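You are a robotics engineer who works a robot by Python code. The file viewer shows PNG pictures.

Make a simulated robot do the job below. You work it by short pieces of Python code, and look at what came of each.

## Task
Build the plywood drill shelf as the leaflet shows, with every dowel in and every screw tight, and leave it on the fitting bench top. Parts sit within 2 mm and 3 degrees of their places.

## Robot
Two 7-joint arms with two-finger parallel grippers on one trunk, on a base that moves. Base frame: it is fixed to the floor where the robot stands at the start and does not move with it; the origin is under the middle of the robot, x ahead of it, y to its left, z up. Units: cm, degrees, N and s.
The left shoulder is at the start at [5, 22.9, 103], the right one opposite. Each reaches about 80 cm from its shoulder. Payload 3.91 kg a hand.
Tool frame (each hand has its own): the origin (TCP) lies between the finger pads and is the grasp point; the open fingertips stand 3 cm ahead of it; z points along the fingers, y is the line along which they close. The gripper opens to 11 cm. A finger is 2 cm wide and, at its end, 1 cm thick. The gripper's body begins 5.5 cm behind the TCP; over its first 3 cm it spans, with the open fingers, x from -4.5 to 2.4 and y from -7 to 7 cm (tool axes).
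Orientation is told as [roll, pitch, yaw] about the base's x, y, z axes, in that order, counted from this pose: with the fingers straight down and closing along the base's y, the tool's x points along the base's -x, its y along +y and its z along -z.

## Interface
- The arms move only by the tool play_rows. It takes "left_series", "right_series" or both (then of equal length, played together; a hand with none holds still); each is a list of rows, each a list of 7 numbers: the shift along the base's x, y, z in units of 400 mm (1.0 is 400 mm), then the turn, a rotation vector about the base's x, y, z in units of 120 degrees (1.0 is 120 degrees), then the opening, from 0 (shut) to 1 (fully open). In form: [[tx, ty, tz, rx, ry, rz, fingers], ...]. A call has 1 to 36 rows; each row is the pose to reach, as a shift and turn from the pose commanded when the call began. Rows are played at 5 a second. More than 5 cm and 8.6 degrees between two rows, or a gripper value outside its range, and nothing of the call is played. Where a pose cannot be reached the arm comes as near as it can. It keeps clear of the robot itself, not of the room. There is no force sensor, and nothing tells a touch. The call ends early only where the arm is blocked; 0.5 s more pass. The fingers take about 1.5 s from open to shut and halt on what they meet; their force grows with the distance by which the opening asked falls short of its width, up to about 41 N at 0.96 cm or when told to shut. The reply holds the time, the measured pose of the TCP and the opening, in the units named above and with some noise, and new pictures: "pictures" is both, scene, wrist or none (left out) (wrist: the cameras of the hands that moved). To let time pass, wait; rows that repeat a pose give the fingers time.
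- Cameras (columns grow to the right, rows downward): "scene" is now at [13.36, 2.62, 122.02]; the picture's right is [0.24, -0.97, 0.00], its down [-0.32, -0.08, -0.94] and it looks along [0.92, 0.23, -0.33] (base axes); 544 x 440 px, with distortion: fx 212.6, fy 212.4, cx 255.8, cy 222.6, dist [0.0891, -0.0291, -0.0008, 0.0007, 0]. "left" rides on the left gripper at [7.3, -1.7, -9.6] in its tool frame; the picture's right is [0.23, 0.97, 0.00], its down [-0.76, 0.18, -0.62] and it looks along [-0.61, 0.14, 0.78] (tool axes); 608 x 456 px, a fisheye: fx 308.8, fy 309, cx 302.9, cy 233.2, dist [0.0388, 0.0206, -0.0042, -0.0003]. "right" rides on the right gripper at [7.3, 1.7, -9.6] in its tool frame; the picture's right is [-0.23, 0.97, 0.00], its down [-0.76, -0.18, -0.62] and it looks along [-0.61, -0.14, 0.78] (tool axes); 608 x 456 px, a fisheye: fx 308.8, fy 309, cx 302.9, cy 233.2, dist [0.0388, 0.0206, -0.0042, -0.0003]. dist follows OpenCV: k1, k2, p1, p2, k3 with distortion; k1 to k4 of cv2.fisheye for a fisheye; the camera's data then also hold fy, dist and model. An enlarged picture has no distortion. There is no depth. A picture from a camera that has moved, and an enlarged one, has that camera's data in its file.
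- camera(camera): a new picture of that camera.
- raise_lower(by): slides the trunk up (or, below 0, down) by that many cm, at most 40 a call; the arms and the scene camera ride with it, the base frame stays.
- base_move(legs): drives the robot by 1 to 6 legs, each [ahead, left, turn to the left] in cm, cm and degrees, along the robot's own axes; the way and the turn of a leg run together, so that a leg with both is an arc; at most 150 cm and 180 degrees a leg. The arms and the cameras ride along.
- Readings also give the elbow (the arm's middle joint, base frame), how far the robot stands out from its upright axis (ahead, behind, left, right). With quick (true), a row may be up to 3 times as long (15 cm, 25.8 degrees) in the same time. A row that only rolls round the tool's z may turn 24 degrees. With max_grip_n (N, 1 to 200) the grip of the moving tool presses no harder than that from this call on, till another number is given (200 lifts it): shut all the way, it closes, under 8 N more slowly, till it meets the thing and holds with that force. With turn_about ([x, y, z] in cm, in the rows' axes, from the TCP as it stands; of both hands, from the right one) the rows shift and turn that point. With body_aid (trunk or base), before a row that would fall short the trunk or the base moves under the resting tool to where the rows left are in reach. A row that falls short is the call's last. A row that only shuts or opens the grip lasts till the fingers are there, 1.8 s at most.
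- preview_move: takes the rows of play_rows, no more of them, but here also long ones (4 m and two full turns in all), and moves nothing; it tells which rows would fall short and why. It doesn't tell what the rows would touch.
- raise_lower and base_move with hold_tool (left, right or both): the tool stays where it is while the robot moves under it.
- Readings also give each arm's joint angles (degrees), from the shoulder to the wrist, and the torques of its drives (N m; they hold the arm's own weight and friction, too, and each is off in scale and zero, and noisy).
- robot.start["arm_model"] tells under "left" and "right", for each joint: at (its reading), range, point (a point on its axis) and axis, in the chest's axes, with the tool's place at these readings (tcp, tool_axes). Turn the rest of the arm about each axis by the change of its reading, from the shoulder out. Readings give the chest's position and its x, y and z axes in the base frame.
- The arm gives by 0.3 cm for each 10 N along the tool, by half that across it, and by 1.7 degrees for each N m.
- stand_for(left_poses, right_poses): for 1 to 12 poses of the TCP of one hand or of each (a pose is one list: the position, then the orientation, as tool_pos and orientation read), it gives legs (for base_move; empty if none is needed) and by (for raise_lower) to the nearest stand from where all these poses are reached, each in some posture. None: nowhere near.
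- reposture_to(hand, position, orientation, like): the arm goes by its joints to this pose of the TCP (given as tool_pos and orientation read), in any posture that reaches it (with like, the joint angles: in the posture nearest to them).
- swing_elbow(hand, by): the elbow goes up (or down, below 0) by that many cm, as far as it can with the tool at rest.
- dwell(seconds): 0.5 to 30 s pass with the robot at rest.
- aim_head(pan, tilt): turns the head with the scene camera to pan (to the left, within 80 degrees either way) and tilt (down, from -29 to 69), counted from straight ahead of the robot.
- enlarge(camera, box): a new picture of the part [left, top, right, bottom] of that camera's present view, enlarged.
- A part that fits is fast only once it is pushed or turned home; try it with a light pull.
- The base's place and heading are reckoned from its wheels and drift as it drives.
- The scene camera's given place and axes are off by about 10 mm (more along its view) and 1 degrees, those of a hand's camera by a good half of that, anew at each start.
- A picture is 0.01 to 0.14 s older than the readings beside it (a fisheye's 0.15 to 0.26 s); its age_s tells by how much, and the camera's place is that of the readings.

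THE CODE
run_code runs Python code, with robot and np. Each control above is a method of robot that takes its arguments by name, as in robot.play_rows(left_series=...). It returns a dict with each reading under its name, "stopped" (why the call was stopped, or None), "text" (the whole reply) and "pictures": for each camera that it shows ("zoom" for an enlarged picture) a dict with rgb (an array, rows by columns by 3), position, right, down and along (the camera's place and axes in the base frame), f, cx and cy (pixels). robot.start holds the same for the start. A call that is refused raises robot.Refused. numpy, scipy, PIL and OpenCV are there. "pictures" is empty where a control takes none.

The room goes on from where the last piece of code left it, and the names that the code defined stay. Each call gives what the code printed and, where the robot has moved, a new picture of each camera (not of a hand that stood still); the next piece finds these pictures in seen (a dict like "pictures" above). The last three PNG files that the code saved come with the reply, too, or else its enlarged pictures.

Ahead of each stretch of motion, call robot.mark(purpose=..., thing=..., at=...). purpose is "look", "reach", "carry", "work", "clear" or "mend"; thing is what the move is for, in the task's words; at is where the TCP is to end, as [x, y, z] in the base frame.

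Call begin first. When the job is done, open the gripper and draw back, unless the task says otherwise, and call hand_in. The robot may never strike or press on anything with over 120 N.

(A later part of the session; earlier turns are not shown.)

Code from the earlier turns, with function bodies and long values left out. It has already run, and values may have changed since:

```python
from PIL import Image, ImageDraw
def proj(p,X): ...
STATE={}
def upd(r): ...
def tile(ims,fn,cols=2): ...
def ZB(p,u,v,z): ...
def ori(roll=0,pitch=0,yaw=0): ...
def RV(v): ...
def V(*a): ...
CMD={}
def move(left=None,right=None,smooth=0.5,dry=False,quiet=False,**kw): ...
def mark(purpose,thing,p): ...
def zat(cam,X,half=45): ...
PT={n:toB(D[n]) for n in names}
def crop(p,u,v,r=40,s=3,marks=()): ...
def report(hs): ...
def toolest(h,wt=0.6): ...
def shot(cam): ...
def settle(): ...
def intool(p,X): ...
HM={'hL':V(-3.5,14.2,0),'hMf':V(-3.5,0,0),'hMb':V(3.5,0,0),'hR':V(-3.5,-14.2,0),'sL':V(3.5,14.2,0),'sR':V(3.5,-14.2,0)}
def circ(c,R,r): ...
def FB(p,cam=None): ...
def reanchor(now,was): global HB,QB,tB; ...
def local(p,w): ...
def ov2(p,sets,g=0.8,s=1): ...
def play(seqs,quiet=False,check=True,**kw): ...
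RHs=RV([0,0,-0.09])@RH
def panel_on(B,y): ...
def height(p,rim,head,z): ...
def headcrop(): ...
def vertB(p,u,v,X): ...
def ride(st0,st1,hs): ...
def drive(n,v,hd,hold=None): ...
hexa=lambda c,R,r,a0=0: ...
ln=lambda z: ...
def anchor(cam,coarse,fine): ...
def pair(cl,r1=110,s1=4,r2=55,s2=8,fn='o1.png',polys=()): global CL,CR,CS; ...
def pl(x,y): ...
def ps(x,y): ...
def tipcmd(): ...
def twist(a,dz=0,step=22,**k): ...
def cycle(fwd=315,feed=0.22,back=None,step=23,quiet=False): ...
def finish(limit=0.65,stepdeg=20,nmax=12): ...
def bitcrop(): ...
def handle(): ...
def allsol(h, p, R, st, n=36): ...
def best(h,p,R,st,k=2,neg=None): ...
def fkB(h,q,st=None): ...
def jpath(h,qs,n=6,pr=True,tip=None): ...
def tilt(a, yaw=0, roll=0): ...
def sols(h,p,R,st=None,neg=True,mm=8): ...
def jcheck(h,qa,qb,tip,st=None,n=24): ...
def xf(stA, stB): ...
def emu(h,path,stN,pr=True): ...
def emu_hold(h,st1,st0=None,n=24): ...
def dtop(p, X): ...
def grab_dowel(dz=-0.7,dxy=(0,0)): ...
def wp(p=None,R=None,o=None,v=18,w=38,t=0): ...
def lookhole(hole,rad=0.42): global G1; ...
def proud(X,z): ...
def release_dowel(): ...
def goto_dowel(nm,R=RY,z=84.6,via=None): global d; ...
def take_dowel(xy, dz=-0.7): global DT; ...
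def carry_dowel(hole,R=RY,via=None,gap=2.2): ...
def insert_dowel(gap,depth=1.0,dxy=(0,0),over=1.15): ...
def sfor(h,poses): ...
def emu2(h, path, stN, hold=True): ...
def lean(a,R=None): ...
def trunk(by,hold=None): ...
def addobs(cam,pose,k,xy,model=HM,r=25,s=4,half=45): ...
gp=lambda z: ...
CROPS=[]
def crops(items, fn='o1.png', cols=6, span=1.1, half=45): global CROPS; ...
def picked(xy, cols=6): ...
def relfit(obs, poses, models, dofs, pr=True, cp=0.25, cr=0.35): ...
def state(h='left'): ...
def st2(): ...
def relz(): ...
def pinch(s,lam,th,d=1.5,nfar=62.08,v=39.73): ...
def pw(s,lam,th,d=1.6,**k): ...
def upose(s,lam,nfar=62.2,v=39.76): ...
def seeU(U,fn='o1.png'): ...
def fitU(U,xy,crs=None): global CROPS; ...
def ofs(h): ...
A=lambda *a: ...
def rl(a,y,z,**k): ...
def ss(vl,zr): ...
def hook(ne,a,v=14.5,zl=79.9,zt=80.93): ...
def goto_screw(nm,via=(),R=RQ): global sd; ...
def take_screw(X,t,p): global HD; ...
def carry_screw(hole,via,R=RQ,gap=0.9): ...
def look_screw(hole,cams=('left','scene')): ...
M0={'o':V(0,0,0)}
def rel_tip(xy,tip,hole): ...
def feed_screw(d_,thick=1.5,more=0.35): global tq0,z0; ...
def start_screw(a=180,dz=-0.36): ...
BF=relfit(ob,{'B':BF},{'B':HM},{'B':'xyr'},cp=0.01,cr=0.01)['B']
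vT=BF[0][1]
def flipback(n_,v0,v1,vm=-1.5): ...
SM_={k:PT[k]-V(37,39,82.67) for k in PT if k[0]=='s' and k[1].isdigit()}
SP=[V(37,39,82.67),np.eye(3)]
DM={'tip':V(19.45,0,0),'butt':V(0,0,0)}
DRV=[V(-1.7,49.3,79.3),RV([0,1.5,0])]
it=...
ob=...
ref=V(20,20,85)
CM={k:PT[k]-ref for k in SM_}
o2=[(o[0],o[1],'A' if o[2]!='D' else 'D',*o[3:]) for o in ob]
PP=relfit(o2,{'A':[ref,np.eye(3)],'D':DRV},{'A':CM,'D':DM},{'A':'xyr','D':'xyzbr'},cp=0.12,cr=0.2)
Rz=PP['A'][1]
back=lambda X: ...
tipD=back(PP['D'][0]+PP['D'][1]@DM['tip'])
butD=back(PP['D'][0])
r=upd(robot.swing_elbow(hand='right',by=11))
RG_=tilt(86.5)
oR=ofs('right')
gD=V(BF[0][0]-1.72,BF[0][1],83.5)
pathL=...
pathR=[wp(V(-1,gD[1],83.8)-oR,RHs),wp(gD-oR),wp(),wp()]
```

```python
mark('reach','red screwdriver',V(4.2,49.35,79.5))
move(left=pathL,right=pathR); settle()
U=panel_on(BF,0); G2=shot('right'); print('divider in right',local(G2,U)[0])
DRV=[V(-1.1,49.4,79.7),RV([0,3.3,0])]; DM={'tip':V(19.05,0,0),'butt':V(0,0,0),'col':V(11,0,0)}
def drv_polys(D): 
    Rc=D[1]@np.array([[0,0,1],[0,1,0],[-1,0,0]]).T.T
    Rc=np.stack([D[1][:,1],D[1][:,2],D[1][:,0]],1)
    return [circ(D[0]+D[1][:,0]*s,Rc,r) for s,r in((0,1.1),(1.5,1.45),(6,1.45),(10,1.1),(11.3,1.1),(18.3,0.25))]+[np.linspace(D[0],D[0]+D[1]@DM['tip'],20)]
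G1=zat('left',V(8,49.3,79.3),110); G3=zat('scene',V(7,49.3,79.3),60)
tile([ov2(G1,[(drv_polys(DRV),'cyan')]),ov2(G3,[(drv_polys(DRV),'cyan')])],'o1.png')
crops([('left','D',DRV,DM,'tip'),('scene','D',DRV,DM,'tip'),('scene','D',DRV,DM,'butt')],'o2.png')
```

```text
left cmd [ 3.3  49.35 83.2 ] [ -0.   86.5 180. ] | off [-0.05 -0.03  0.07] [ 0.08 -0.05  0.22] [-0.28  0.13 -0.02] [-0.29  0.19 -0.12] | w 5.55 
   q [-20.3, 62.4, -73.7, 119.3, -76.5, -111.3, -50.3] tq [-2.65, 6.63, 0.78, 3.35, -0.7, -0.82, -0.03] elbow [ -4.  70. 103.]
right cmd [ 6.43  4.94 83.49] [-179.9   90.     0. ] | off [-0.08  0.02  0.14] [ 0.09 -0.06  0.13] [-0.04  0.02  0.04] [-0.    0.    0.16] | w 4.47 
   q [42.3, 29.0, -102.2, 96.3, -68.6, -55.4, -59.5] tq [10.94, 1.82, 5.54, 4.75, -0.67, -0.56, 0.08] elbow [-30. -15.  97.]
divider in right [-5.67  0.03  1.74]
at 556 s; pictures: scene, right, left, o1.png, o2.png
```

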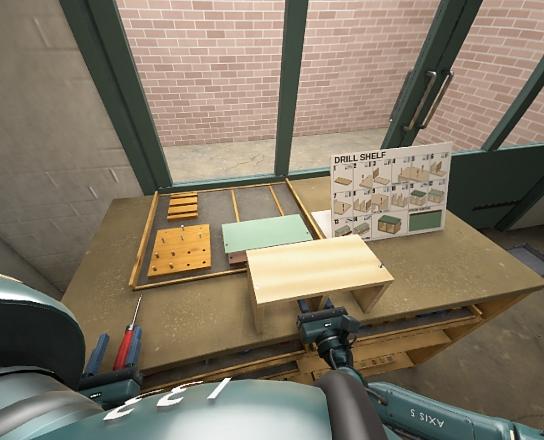

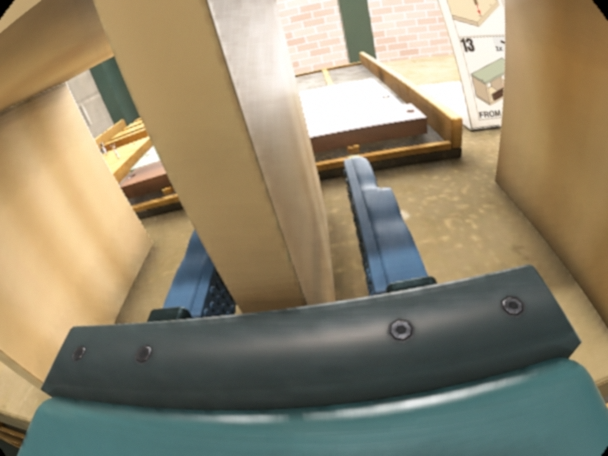

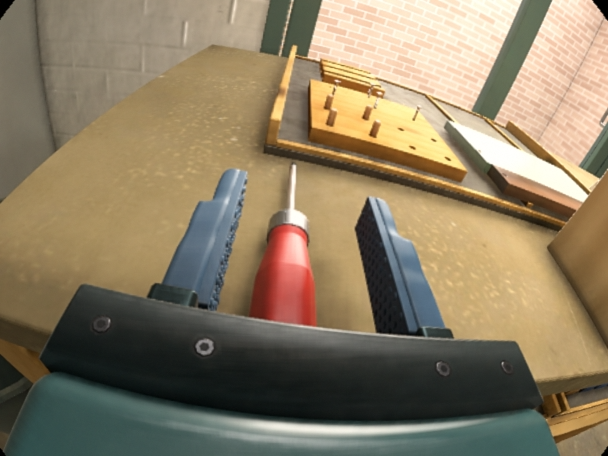

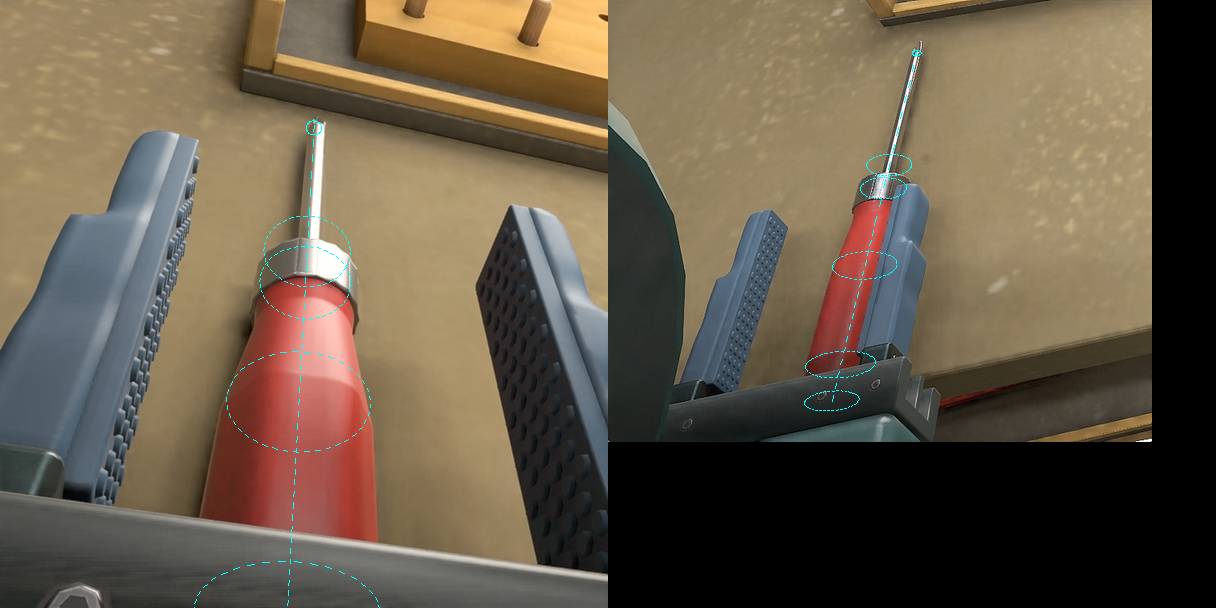

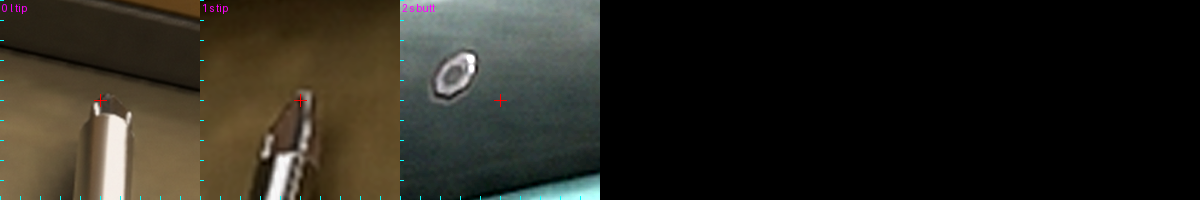

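```python
oL=ofs('left'); gp_=V(4.25,49.35,79.35)
move(left=[wp(V(3.4,49.35,79.6)-oL,v=6),wp(gp_-oL,v=2.5)],smooth=0.3); settle(); tq0=np.array(STATE['left_joint torques']); z0=toolest('left')[0][2]
play({'left':[[CMD['left'][0],CMD['left'][1],0]],'right':[[CMD['right'][0],CMD['right'][1],0]]},max_grip_n=200,quiet=True); settle(); state(); print(STATE['right_width'])
inR=local(shot('right'),BF)
tile([shot('left'),zat('scene',V(7,49.3,79.3),60)],'o1.png')
```

```text
left cmd [ 4.25 49.38 79.21] [ -0.   86.5 180. ] | off [-0.08 -0.13  0.16] [-0.04 -0.19  0.12] [-0.23  0.03 -0.11] [-0.28  0.29 -0.22] | w 5.55 
   q [-28.0, 55.8, -60.9, 110.3, -78.7, -102.2, -47.6] tq [-2.18, 5.01, 0.61, 3.4, -0.71, -0.91, 0.01] elbow [ -7.  70. 101.]
F [-0.2 -0.5  1.8] M [-0.01  0.36  0.04] hand down -0.06 off [-0.08 -0.18  0.15] [-0.3  0.  -0.1] w 3.06
1.49
at 559 s; pictures: scene, right, left, o1.png
```

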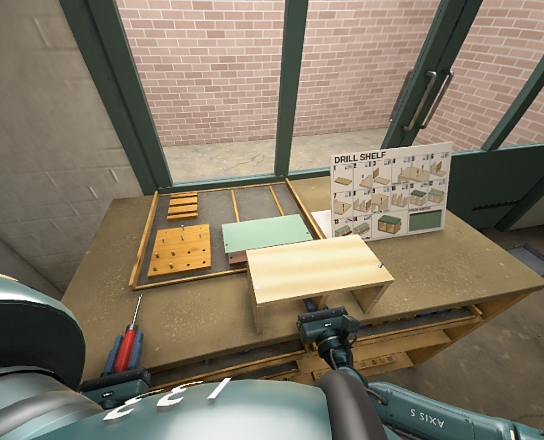

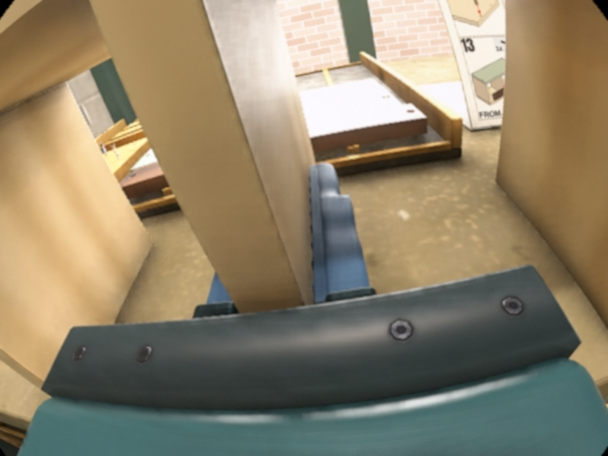

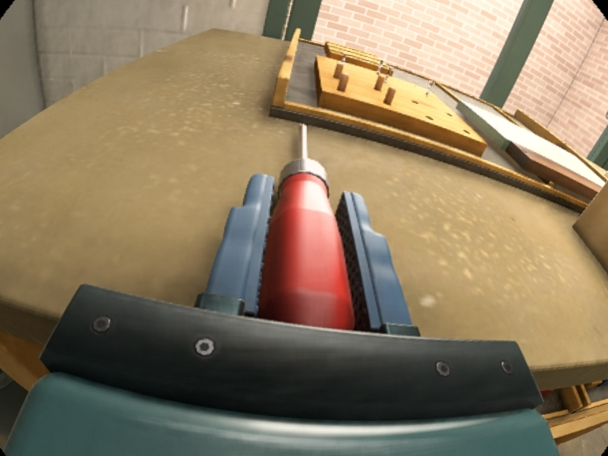

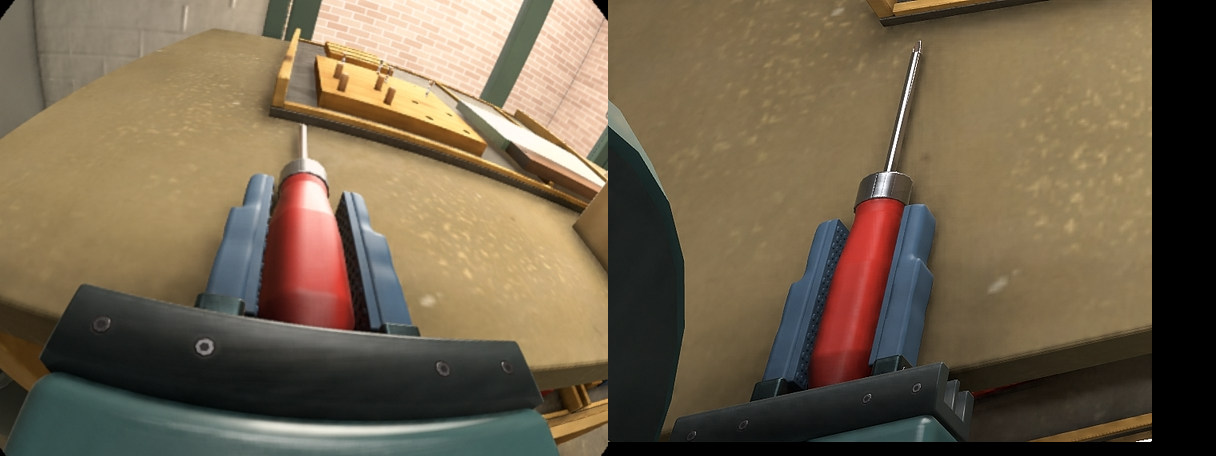

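```python
TIP=intool(shot('left'),V(17.97,49.32,78.66)); print(TIP)
head=BF[0]+BF[1]@HM['uRh']; RDr=ori(0,0,40); hov=head+V(0,0,1.1)-RDr@TIP; print(head,hov)
c=CMD['left'][0].copy()
path=[wp(c+V(0,0,1.5),v=5),wp(V(4.3,49.3,87),tilt(88),v=14),wp(V(20,48,91),tilt(78),v=22),wp(V(32,36,102),tilt(35),v=24),wp(V(24,16,113),ori(0,0,-140),v=24),wp(V(12,-1,114),ori(0,0,-50),v=24),wp(hov+V(0.5,0.7,2.2),RDr,v=24),wp(hov,v=7)]
move(left=path,dry=True); mark('carry','red screwdriver',hov-V(0,0,1.3))
move(left=path); settle()
def look_tip(head):
    P,R=toolest('left'); tip=[P+R@TIP,np.eye(3)]
    crops([(c_,t_,ps_,M0,'o') for c_ in('left','scene') for t_,ps_ in(('tip',tip),('hole',[head,np.eye(3)]))],'o1.png',span=0.8); return tip[0]
tip=look_tip(head)
```

```text
[ 0.22 -0.06 13.78]
[ 4.66 -9.34 95.  ] [  4.79  -9.16 109.88]
49 rows: left hand would fall short: row 30 (row 30: joint 2, 6 at its end (1 is at the shoulder); short by 1.6 cm and 318.0 degrees; another posture of the arm reaches the last pose; with body_aid the robot looks for a place from which the rows are in reach)
left cmd [  4.79  -9.16 109.88] [ 0.  0. 40.] | off [-0.04 -0.25  0.21] [-0.05 -0.23  0.11] [ 0.18 -0.02 -0.06] [ 0.14 -0.01 -0.03] | w 3.06 
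   q [104.5, -16.4, -92.7, 43.1, 104.5, -95.7, 132.4] tq [17.3, 1.9, 3.43, -0.63, -0.02, 0.04, 0.13] elbow [  4.  20. 126.]
at 571 s; pictures: scene, right, left, o1.png
```

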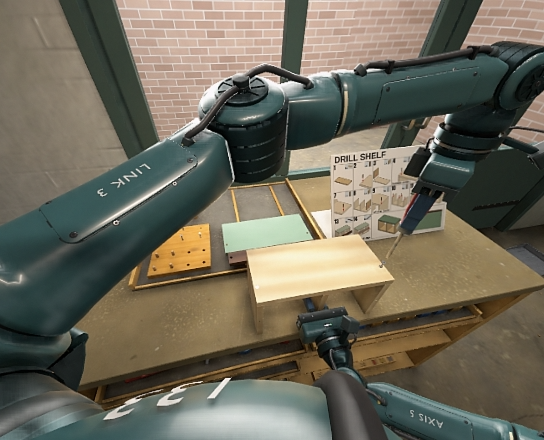

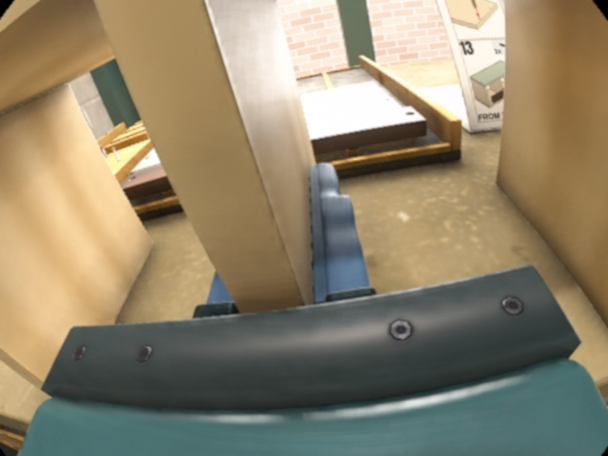

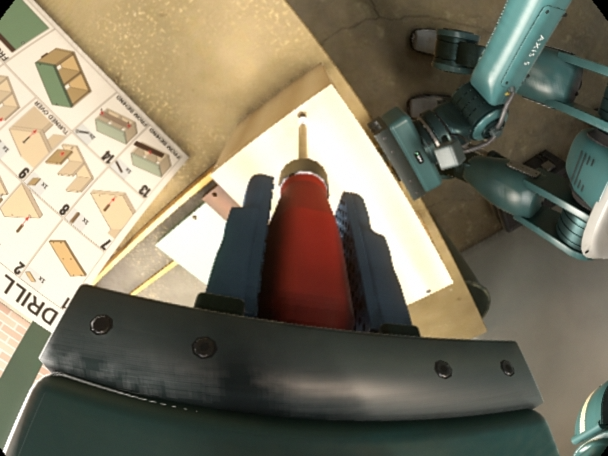

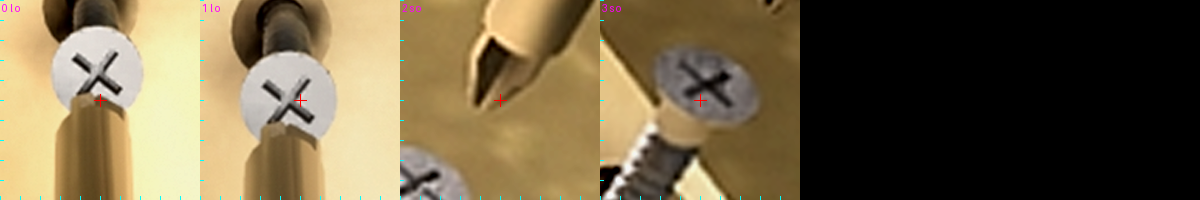

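```python
d_=rel_tip({0:(94,95),1:(288,99),2:(482,108),3:(706,86)},tip,head)
pL=CROPS[0][0]; pS=CROPS[2][0]
tile([crop(pL,*proj(FB(pL),tip)[0],60,5),crop(pS,*proj(FB(pS),tip)[0],30,10)],'o1.png')
# direction of the cross, from the left picture
pz,cam,tag,k,u,v,s=CROPS[1]; f=lambda x,y: ZB(pz,u+(x-300)*s,v+(y-100)*s,95.0)
for a,b in(((264,82),(313,116)),((309,79),(270,121))): e=f(*b)-f(*a); print('cross',np.degrees(np.arctan2(e[1],e[0]))%90)
print('tool x',np.degrees(np.arctan2(RDr[1,0],RDr[0,0]))%90)
```

```text
tip [ 4.67 -9.54 96.06] [0. 0. 0.]
hole [ 4.72 -9.42 95.06] [0. 0. 0.]
{'left': array([-0.01, -0.  , -0.  ,  0.  , -0.  ,  0.  ]), 'scene': array([ 0.01,  0.  ,  0.  , -0.01, -0.  ,  0.01])}
[('lo', (-0.0, 0.0)), ('lo', (0.0, -0.0)), ('so', (0.0, 0.0)), ('so', (-0.0, -0.0))]
hole minus tip [ 0.05  0.12 -1.  ]
cross 18.80732489522285
cross 9.749649871704566
tool x 40.0
at 571 s; pictures: o1.png
```

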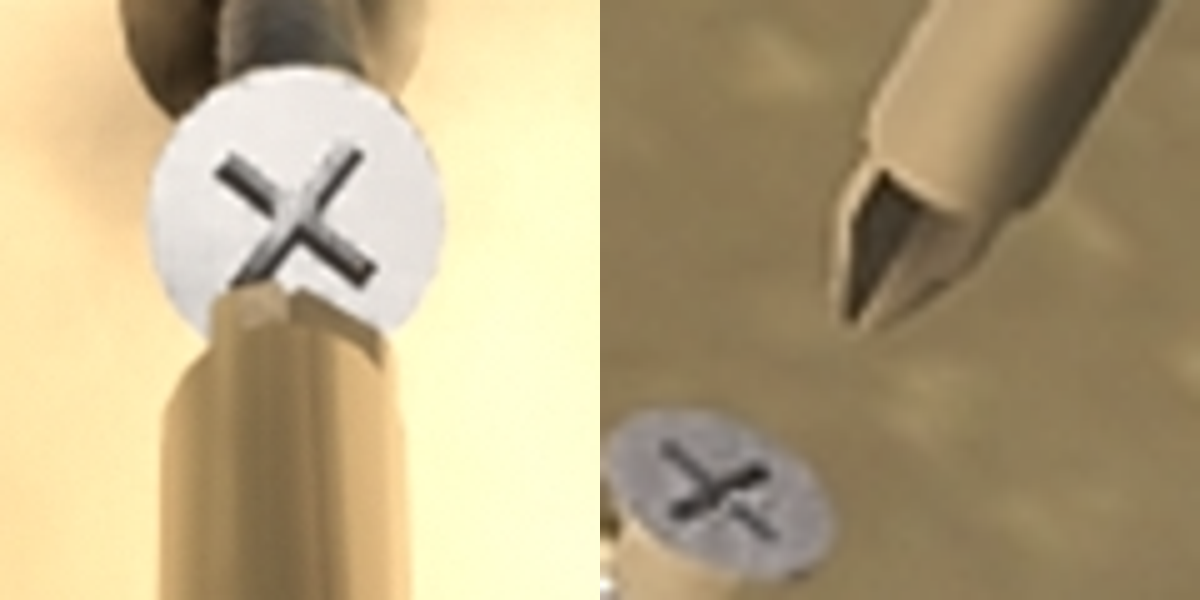

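```python
def seat_bit(d_,tipfit,turn,pre=0.95):
    global TIP,tq0,z0
    P,R=toolest('left'); TIP=R.T@(np.array(tipfit)-P); print('TIP',TIP)
    c=CMD['left']; T=tipcmd(); R2=RV([0,0,turn])@c[1]; tq0=np.array(STATE['left_joint torques']); z0=P[2]
    T1=T+V(d_[0],d_[1],d_[2]+0.35); mark('work','screw',T+d_-R2@TIP-V(0,0,1.9))
    move(left=[wp(T1-R2@TIP,R2,v=2.5),wp(T1-V(0,0,0.35+pre)-R2@TIP,v=1.8)],smooth=0.2,quiet=True); settle(); state(); print('q7',STATE['left_joint angles'][6])
seat_bit(d_,(4.67,-9.54,96.06),33)
def bitpics(head):
    a=zat('left',head,45); b=zat('scene',head,45)
    tile([crop(a,*proj(FB(a),head)[0],60,5),crop(b,*proj(FB(b),head)[0],30,10)],'o1.png')
bitpics(head)
```

```text
TIP [ 0.17 -0.09 14.01]
F [  1.9  -5.3 -12.7] M [1.03 0.46 0.06] hand down 1.40 off [-0.07 -0.17  0.74] [-0.2  0.   0.1] w 3.06
q7 166.3
at 573 s; pictures: scene, right, left, o1.png
```

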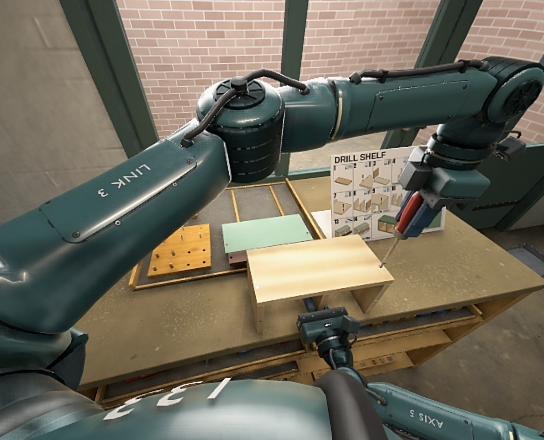

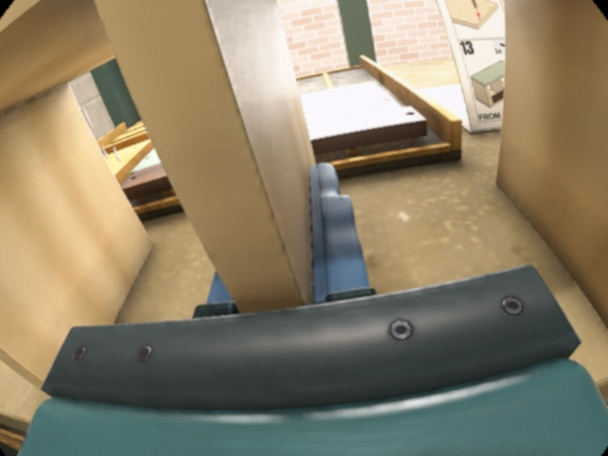

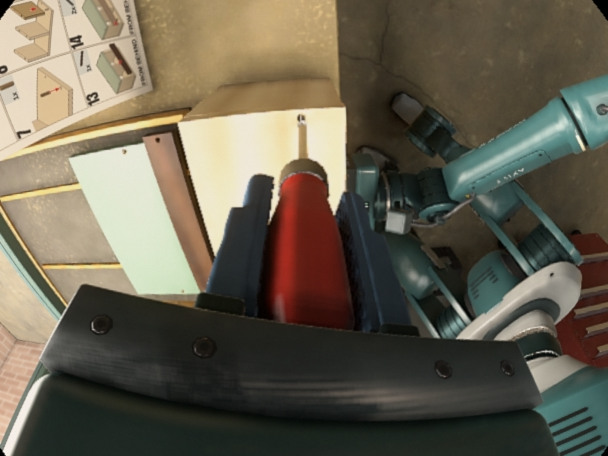

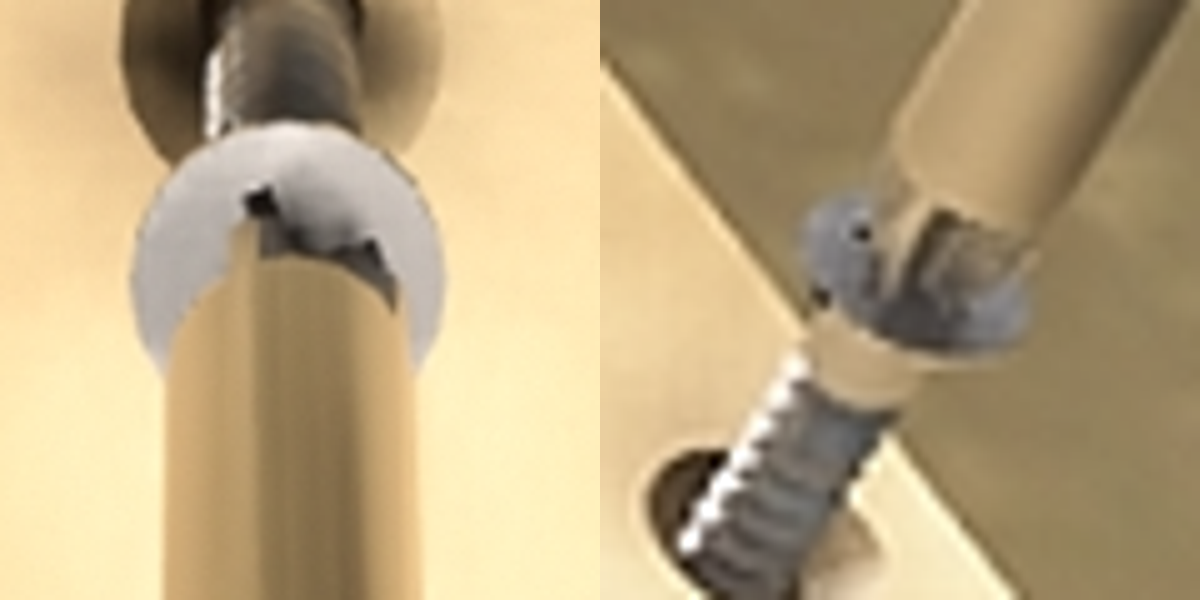

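```python
import inspect
print(CMD['left'][0], tipcmd(), head)
mark('work','screw of side 2',CMD['left'][0]+V(0,0,-1.6))
for i in range(3):
    cycle(fwd=315,feed=0.17)
    state('left')
bitpics(tipcmd()*V(1,1,0)+V(0,0,94.6))
```

```text
[  4.73  -9.03 107.93] [ 4.77 -9.22 93.92] [ 4.66 -9.34 95.  ]
t 576.8 z 108.64 off [-0.02 -0.01  0.89] turn lag 0.2 q7 -147.1 tq7 -0.08 w 3.06
F [ -2.2  -0.7 -13.1] M [ 0.35 -0.39 -0.09] hand down 1.42 off [-0.02 -0.01  0.89] [-0.1 -0.1  0.2] w 3.06
t 583.0 z 108.37 off [-0.09 -0.14  0.79] turn lag 0.3 q7 -156.9 tq7 -0.04 w 3.06
F [ -1.3  -1.5 -13.7] M [ 0.16 -0.14 -0.05] hand down 1.69 off [-0.09 -0.14  0.79] [-0.1 -0.1  0.3] w 3.06
t 589.0 z 108.18 off [-0.07  0.01  0.76] turn lag 0.5 q7 -156.5 tq7 -0.14 w 3.06
F [  0.5  -5.6 -12.6] M [ 0.97  0.06 -0.14] hand down 1.89 off [-0.07  0.01  0.76] [-0.3 -0.1  0.5] w 3.06
at 589 s; pictures: scene, right, left, o1.png
```

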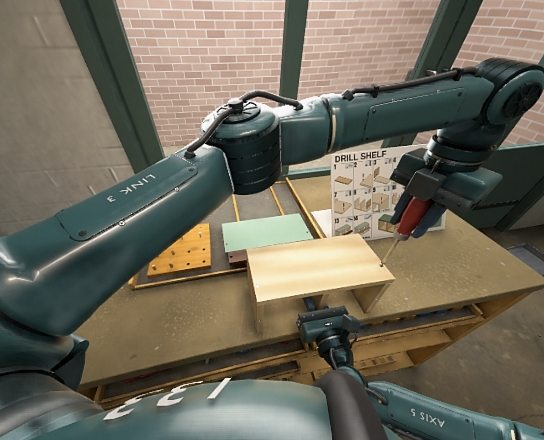

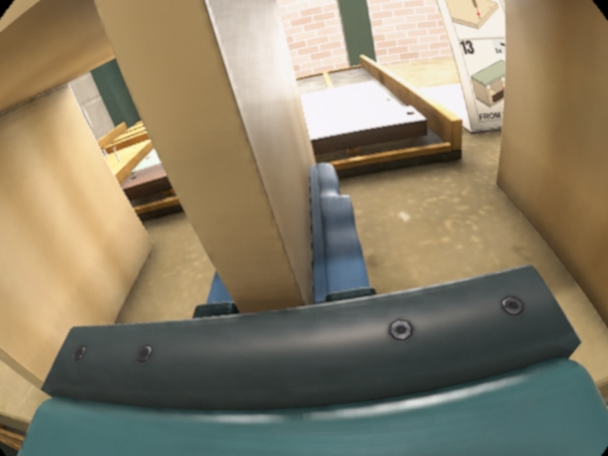

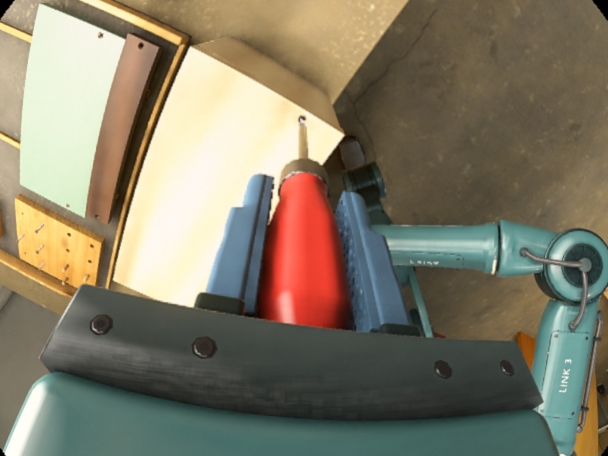

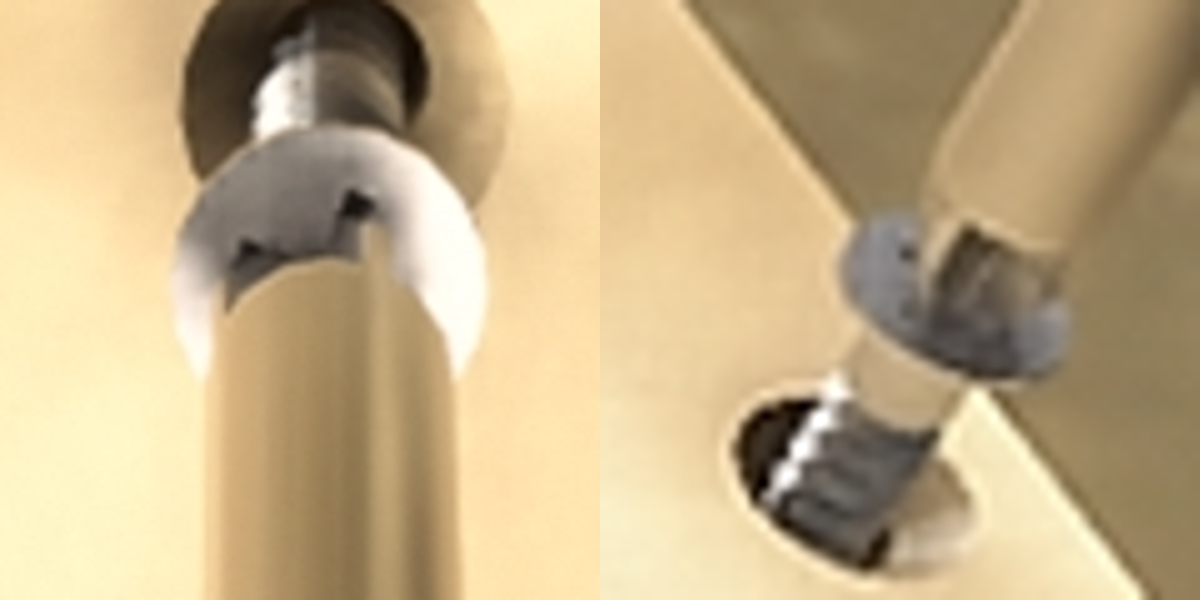

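```python
for i in range(5):
    cycle(fwd=315,feed=0.17)
    state('left')
    if -STATE['left_joint torques'][6]>0.55 or STATE['left_width']<2.95: break
bitpics(tipcmd()*V(1,1,0)+V(0,0,93.8))
```

```text
t 595.1 z 108.12 off [-0.01 -0.12  0.87] turn lag 0.9 q7 -156.8 tq7 -0.17 w 3.06
F [ -2.6  -2.4 -15.4] M [ 0.29 -0.32 -0.18] hand down 1.95 off [-0.01 -0.12  0.87] [-0.3 -0.2  0.9] w 3.06
t 601.2 z 107.91 off [-0.02 -0.07  0.83] turn lag 0.7 q7 -157.1 tq7 -0.17 w 3.06
F [ -2.5   0.9 -15.2] M [-0.11 -0.25 -0.18] hand down 2.16 off [-0.02 -0.07  0.83] [-0.1 -0.1  0.7] w 3.06
t 607.3 z 107.81 off [ 0.   -0.02  0.9 ] turn lag 0.4 q7 -157.1 tq7 -0.23 w 3.06
F [ -1.6  -2.  -15.8] M [ 0.11 -0.09 -0.24] hand down 2.26 off [ 0.   -0.02  0.9 ] [-0.2 -0.1  0.4] w 3.06
t 613.6 z 107.62 off [ 0.03 -0.03  0.89] turn lag 0.7 q7 -156.8 tq7 -0.28 w 3.06
F [ -1.3  -2.3 -15.3] M [ 0.15 -0.05 -0.29] hand down 2.44 off [ 0.03 -0.03  0.89] [-0.2  0.1  0.7] w 3.06
t 619.6 z 107.44 off [-0.06 -0.07  0.87] turn lag 1.1 q7 -156.9 tq7 -0.34 w 3.06
F [ -2.3  -1.  -17.4] M [ 0.3  -0.12 -0.35] hand down 2.63 off [-0.06 -0.07  0.87] [-0.1  0.1  1.1] w 3.06
at 620 s; pictures: scene, left, o1.png
```

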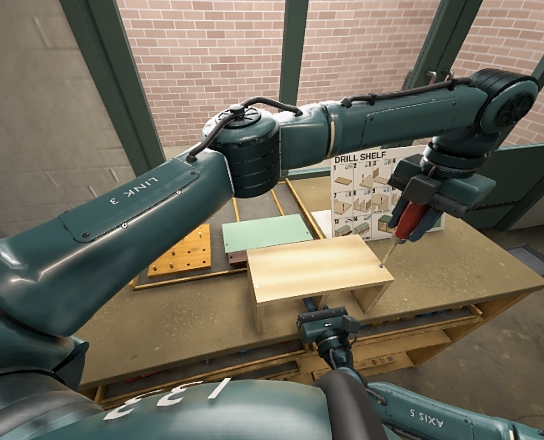

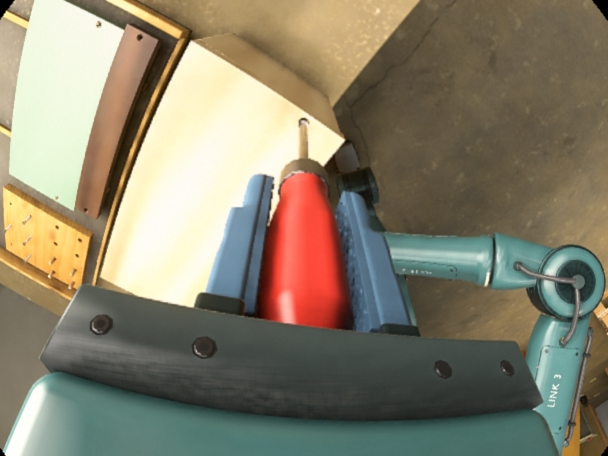

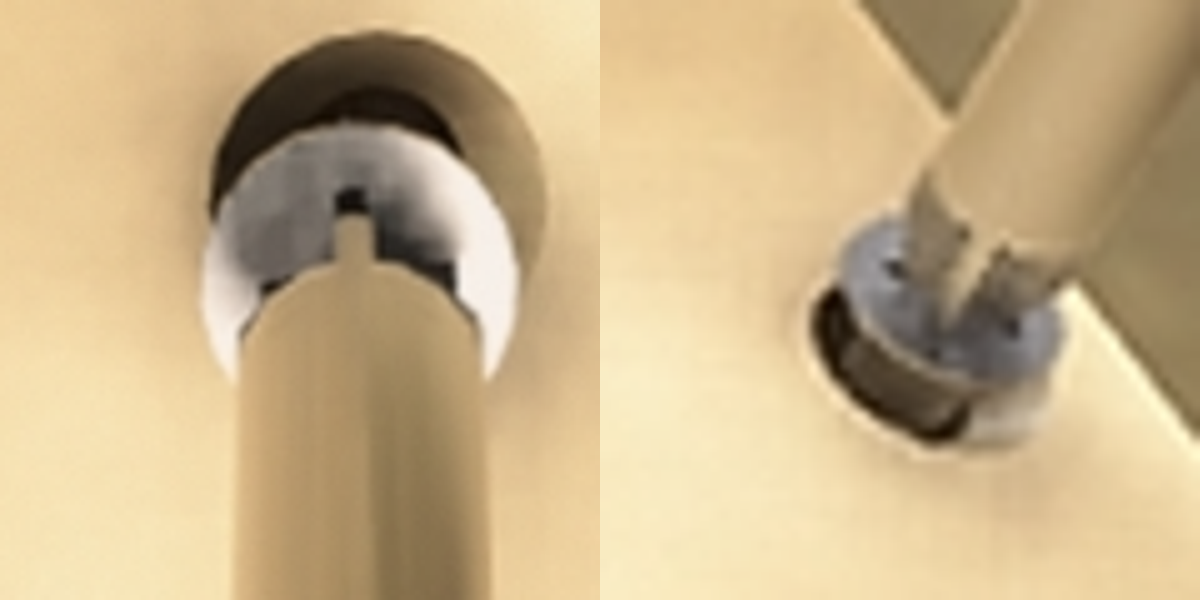

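```python
for i in range(2):
    cycle(fwd=315,feed=0.2)
    state('left')
    if -STATE['left_joint torques'][6]>0.55 or STATE['left_width']<2.95: break
bitpics(tipcmd()*V(1,1,0)+V(0,0,93.5))
```

```text
t 625.7 z 107.36 off [-0.02 -0.01  0.99] turn lag 0.9 q7 -157.0 tq7 -0.35 w 3.06
F [ -2.4  -2.5 -17. ] M [ 0.38 -0.32 -0.36] hand down 2.71 off [-0.02 -0.01  0.99] [-0.2  0.1  0.9] w 3.06
t 631.7 z 107.28 off [-0.1  -0.    1.11] turn lag 1.0 q7 -156.2 tq7 -0.37 w 3.06
F [ -1.9  -2.1 -16.8] M [ 0.01 -0.28 -0.38] hand down 2.79 off [-0.1  -0.    1.11] [-0.4 -0.2  1. ] w 3.06
at 632 s; pictures: scene, left, o1.png
```

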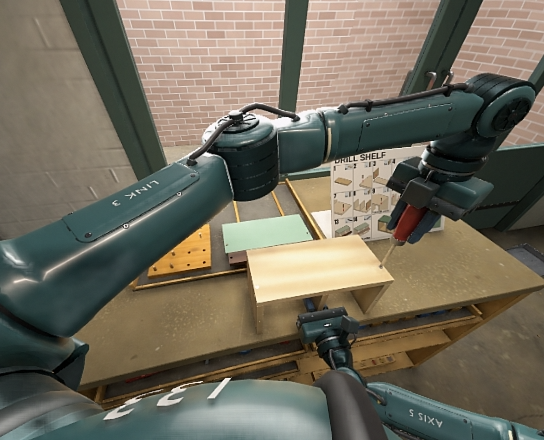

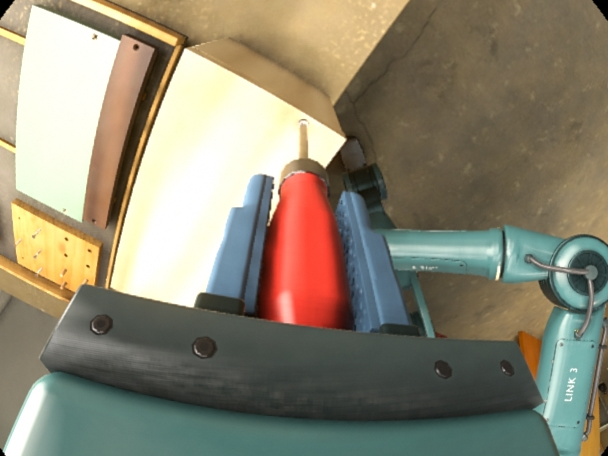

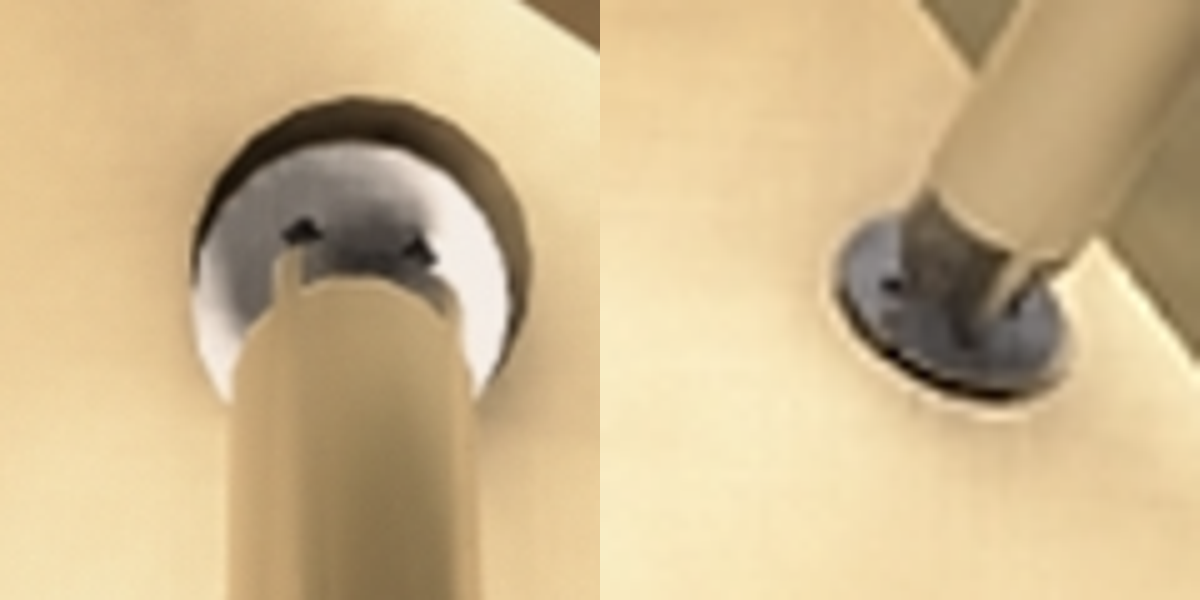

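```python
def tighten(first=100,nmax=24,limit=0.68,w0=None):
    w0=STATE['left_width'] if w0 is None else w0
    if first: cycle(fwd=first,feed=0.15)
    for i in range(nmax):
        t=-STATE['left_joint torques'][6]
        if t>=limit: print('TIGHT',t); return True
        if abs(STATE['left_width']-w0)>0.12: print('WIDTH CHANGED'); return False
        st=12 if t<0.48 else 6
        q7=STATE['left_joint angles'][6]
        if q7-st>-162: cycle(fwd=st,feed=0.004,back=0,step=12)
        else: cycle(fwd=23,feed=0.004,back=200,step=23)
    return False
tighten(first=100,nmax=18)
state('left')
bitpics(tipcmd()*V(1,1,0)+V(0,0,93.4))
```

```text
t 636.0 z 107.08 off [-0.05 -0.05  1.06] turn lag 1.2 q7 56.9 tq7 -0.36 w 3.06
t 636.5 z 107.08 off [-0.04 -0.03  1.06] turn lag 1.0 q7 44.4 tq7 -0.37 w 3.06
t 637.1 z 107.14 off [-0.01 -0.05  1.13] turn lag 1.1 q7 32.7 tq7 -0.48 w 3.06
t 637.7 z 107.12 off [-0.04 -0.01  1.12] turn lag 1.2 q7 26.3 tq7 -0.38 w 3.06
t 638.2 z 107.15 off [-0.08 -0.07  1.14] turn lag 1.0 q7 14.2 tq7 -0.36 w 3.06
t 638.7 z 107.15 off [-0.1  -0.13  1.15] turn lag 1.4 q7 2.5 tq7 -0.44 w 3.06
t 639.5 z 107.08 off [-0.06 -0.11  1.09] turn lag 1.1 q7 -9.8 tq7 -0.42 w 3.06
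t 640.3 z 107.12 off [-0.13 -0.04  1.13] turn lag 1.1 q7 -21.1 tq7 -0.37 w 3.06
t 640.9 z 107.09 off [-0.01 -0.07  1.1 ] turn lag 1.1 q7 -33.4 tq7 -0.38 w 3.06
t 641.5 z 107.03 off [-0.13 -0.05  1.05] turn lag 1.0 q7 -45.0 tq7 -0.4 w 3.06
t 642.2 z 107.09 off [-0.16 -0.02  1.11] turn lag 1.0 q7 -56.9 tq7 -0.42 w 3.06
t 642.9 z 107.06 off [-0.09 -0.03  1.08] turn lag 0.8 q7 -69.2 tq7 -0.45 w 3.06
t 643.6 z 107.02 off [-0.09 -0.05  1.05] turn lag 1.1 q7 -81.2 tq7 -0.43 w 3.06
t 644.2 z 107.07 off [-0.1   0.    1.11] turn lag 1.1 q7 -92.7 tq7 -0.42 w 3.06
t 644.7 z 107.03 off [-0.05 -0.02  1.07] turn lag 0.9 q7 -104.9 tq7 -0.39 w 3.06
t 645.3 z 107.04 off [-0.03  0.01  1.08] turn lag 1.2 q7 -116.5 tq7 -0.41 w 3.06
t 646.1 z 107.05 off [-0.12 -0.02  1.1 ] turn lag 1.1 q7 -128.6 tq7 -0.37 w 3.06
t 646.6 z 107.02 off [-0.01 -0.06  1.07] turn lag 1.5 q7 -140.0 tq7 -0.68 w 3.06
TIGHT 0.68
F [ -0.6  -3.  -19.6] M [ 0.26 -0.   -0.69] hand down 3.05 off [-0.01 -0.06  1.07] [-0.4  0.1  1.5] w 3.06
at 647 s; pictures: scene, left, o1.png
```

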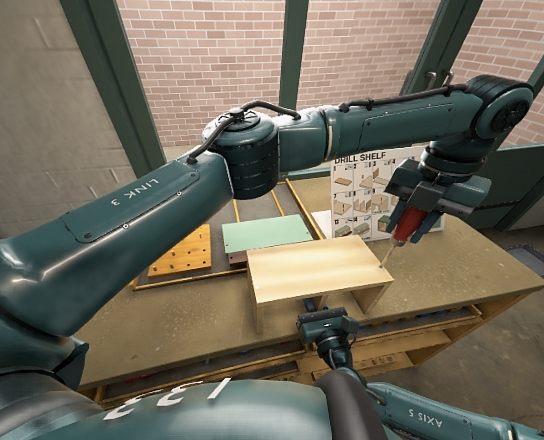

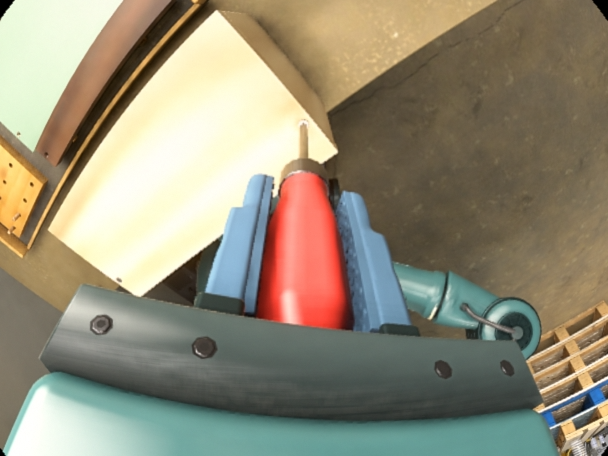

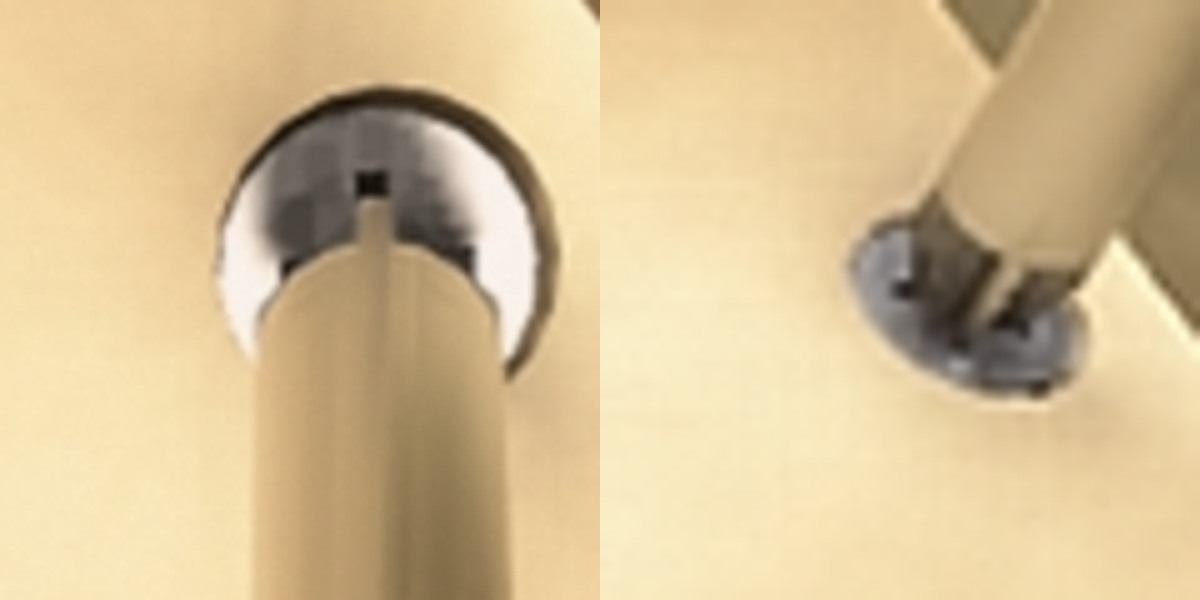

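```python
cycle(fwd=4,feed=0.08,back=0,step=12)
state('left')
```

```text
t 647.3 z 106.95 off [-0.02 -0.09  1.08] turn lag 1.3 q7 -144.0 tq7 -0.5 w 3.05
F [ -1.1  -2.8 -18. ] M [ 0.34 -0.21 -0.51] hand down 3.12 off [-0.02 -0.09  1.08] [-0.4 -0.1  1.3] w 3.05
at 647 s; pictures: scene, left
```

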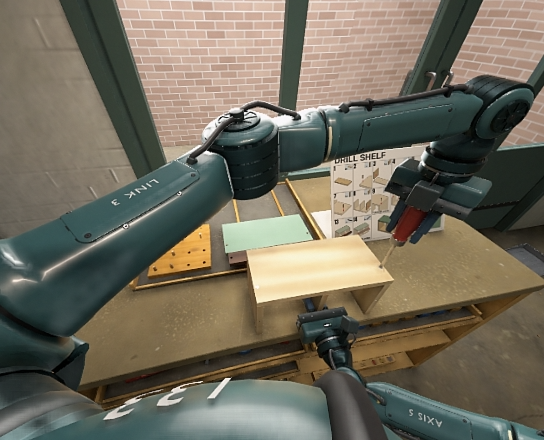

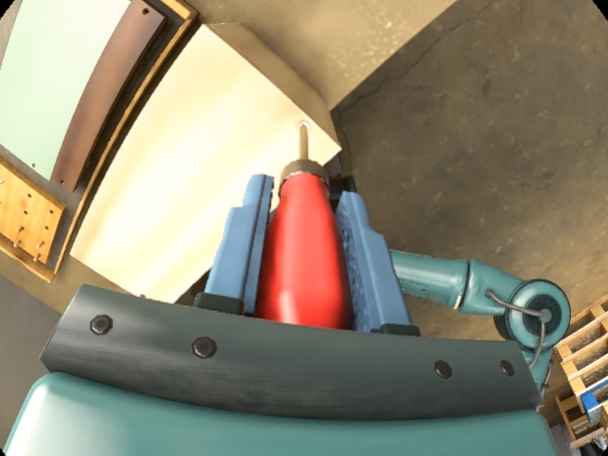

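```python
for i in range(3):
    cycle(fwd=5,feed=0.0,back=0,step=12)
    if -STATE['left_joint torques'][6]>0.72 or STATE['left_width']<2.9: break
state('left')
bitpics(tipcmd()*V(1,1,0)+V(0,0,93.4))
```

```text
t 648.1 z 106.93 off [-0.12 -0.05  1.06] turn lag 1.0 q7 -149.4 tq7 -0.36 w 3.01
t 648.7 z 106.84 off [ 0.07 -0.07  0.97] turn lag 0.9 q7 -154.6 tq7 -0.31 w 2.95
t 649.1 z 106.80 off [-0.03 -0.05  0.94] turn lag 0.9 q7 -159.4 tq7 -0.2 w 2.89
F [ -1.6  -3.4 -16.3] M [ 0.53 -0.2  -0.21] hand down 3.26 off [-0.03 -0.05  0.94] [-0.2 -0.1  0.9] w 2.89
at 649 s; pictures: scene, left, o1.png
```

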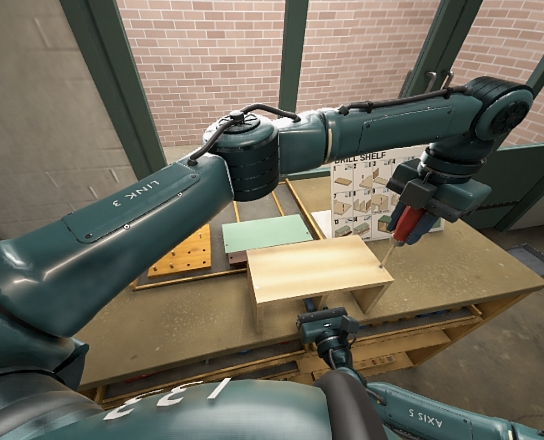

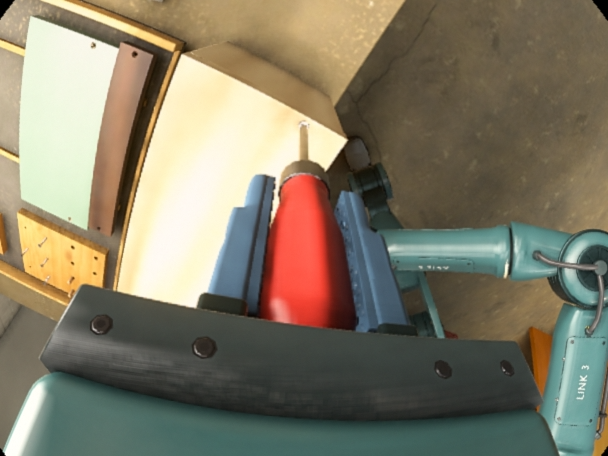

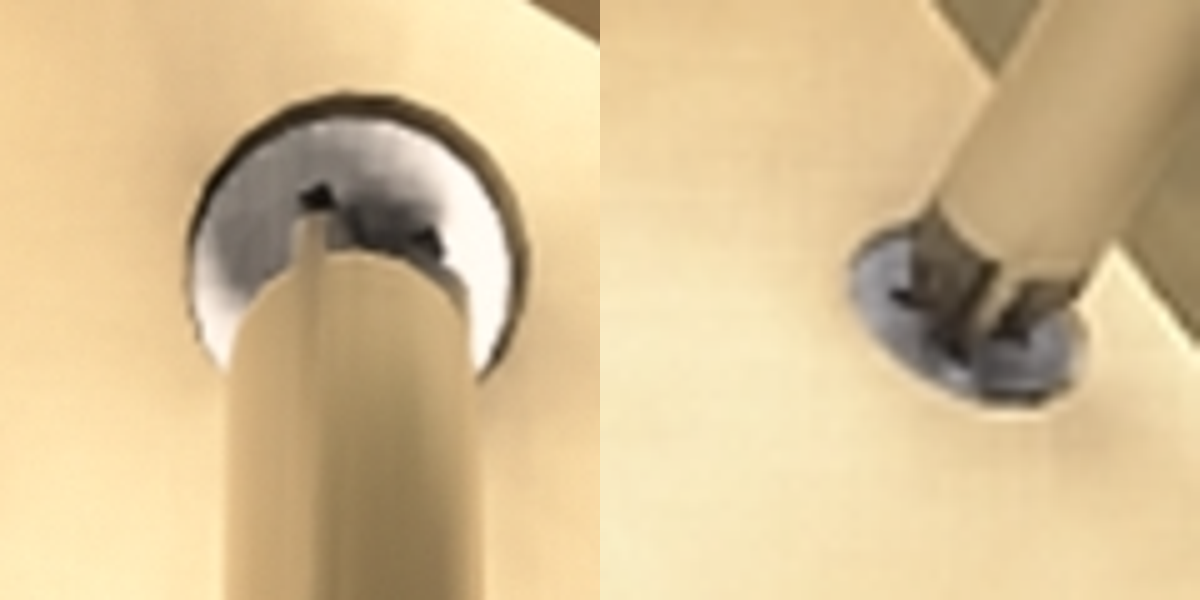

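```python
cycle(fwd=12,feed=0.08,back=69,step=23)
for i in range(9):
    t=-STATE['left_joint torques'][6]
    if t>0.72: print('TIGHT'); break
    cycle(fwd=8 if t<0.4 else 4,feed=0.02 if STATE['left_width']>2.72 else 0,back=0,step=12)
state('left')
bitpics(tipcmd()*V(1,1,0)+V(0,0,93.4))
```

```text
t 650.4 z 106.89 off [-0.03 -0.1   1.1 ] turn lag 0.4 q7 -103.4 tq7 0.04 w 2.88
t 650.9 z 106.84 off [-0.2  -0.07  1.07] turn lag 0.5 q7 -111.0 tq7 -0.14 w 2.82
t 651.6 z 106.79 off [-0.09 -0.04  1.04] turn lag 0.4 q7 -119.2 tq7 -0.28 w 2.69
t 652.3 z 106.76 off [-0.13 -0.04  1.01] turn lag 1.1 q7 -126.5 tq7 -0.59 w 2.69
t 652.9 z 106.71 off [-0.05  0.02  0.96] turn lag 1.3 q7 -130.1 tq7 -0.65 w 2.69
t 653.8 z 106.76 off [-0.06 -0.03  1.02] turn lag 1.3 q7 -134.5 tq7 -0.38 w 2.69
t 654.4 z 106.79 off [-0.13  0.05  1.05] turn lag 1.0 q7 -141.9 tq7 -0.89 w 2.69
TIGHT
F [ -0.1  -3.1 -18.6] M [ 0.21 -0.02 -0.89] hand down 3.25 off [-0.08 -0.02  1.06] [-0.3 -0.   0.9] w 2.69
at 655 s; pictures: scene, right, left, o1.png
```

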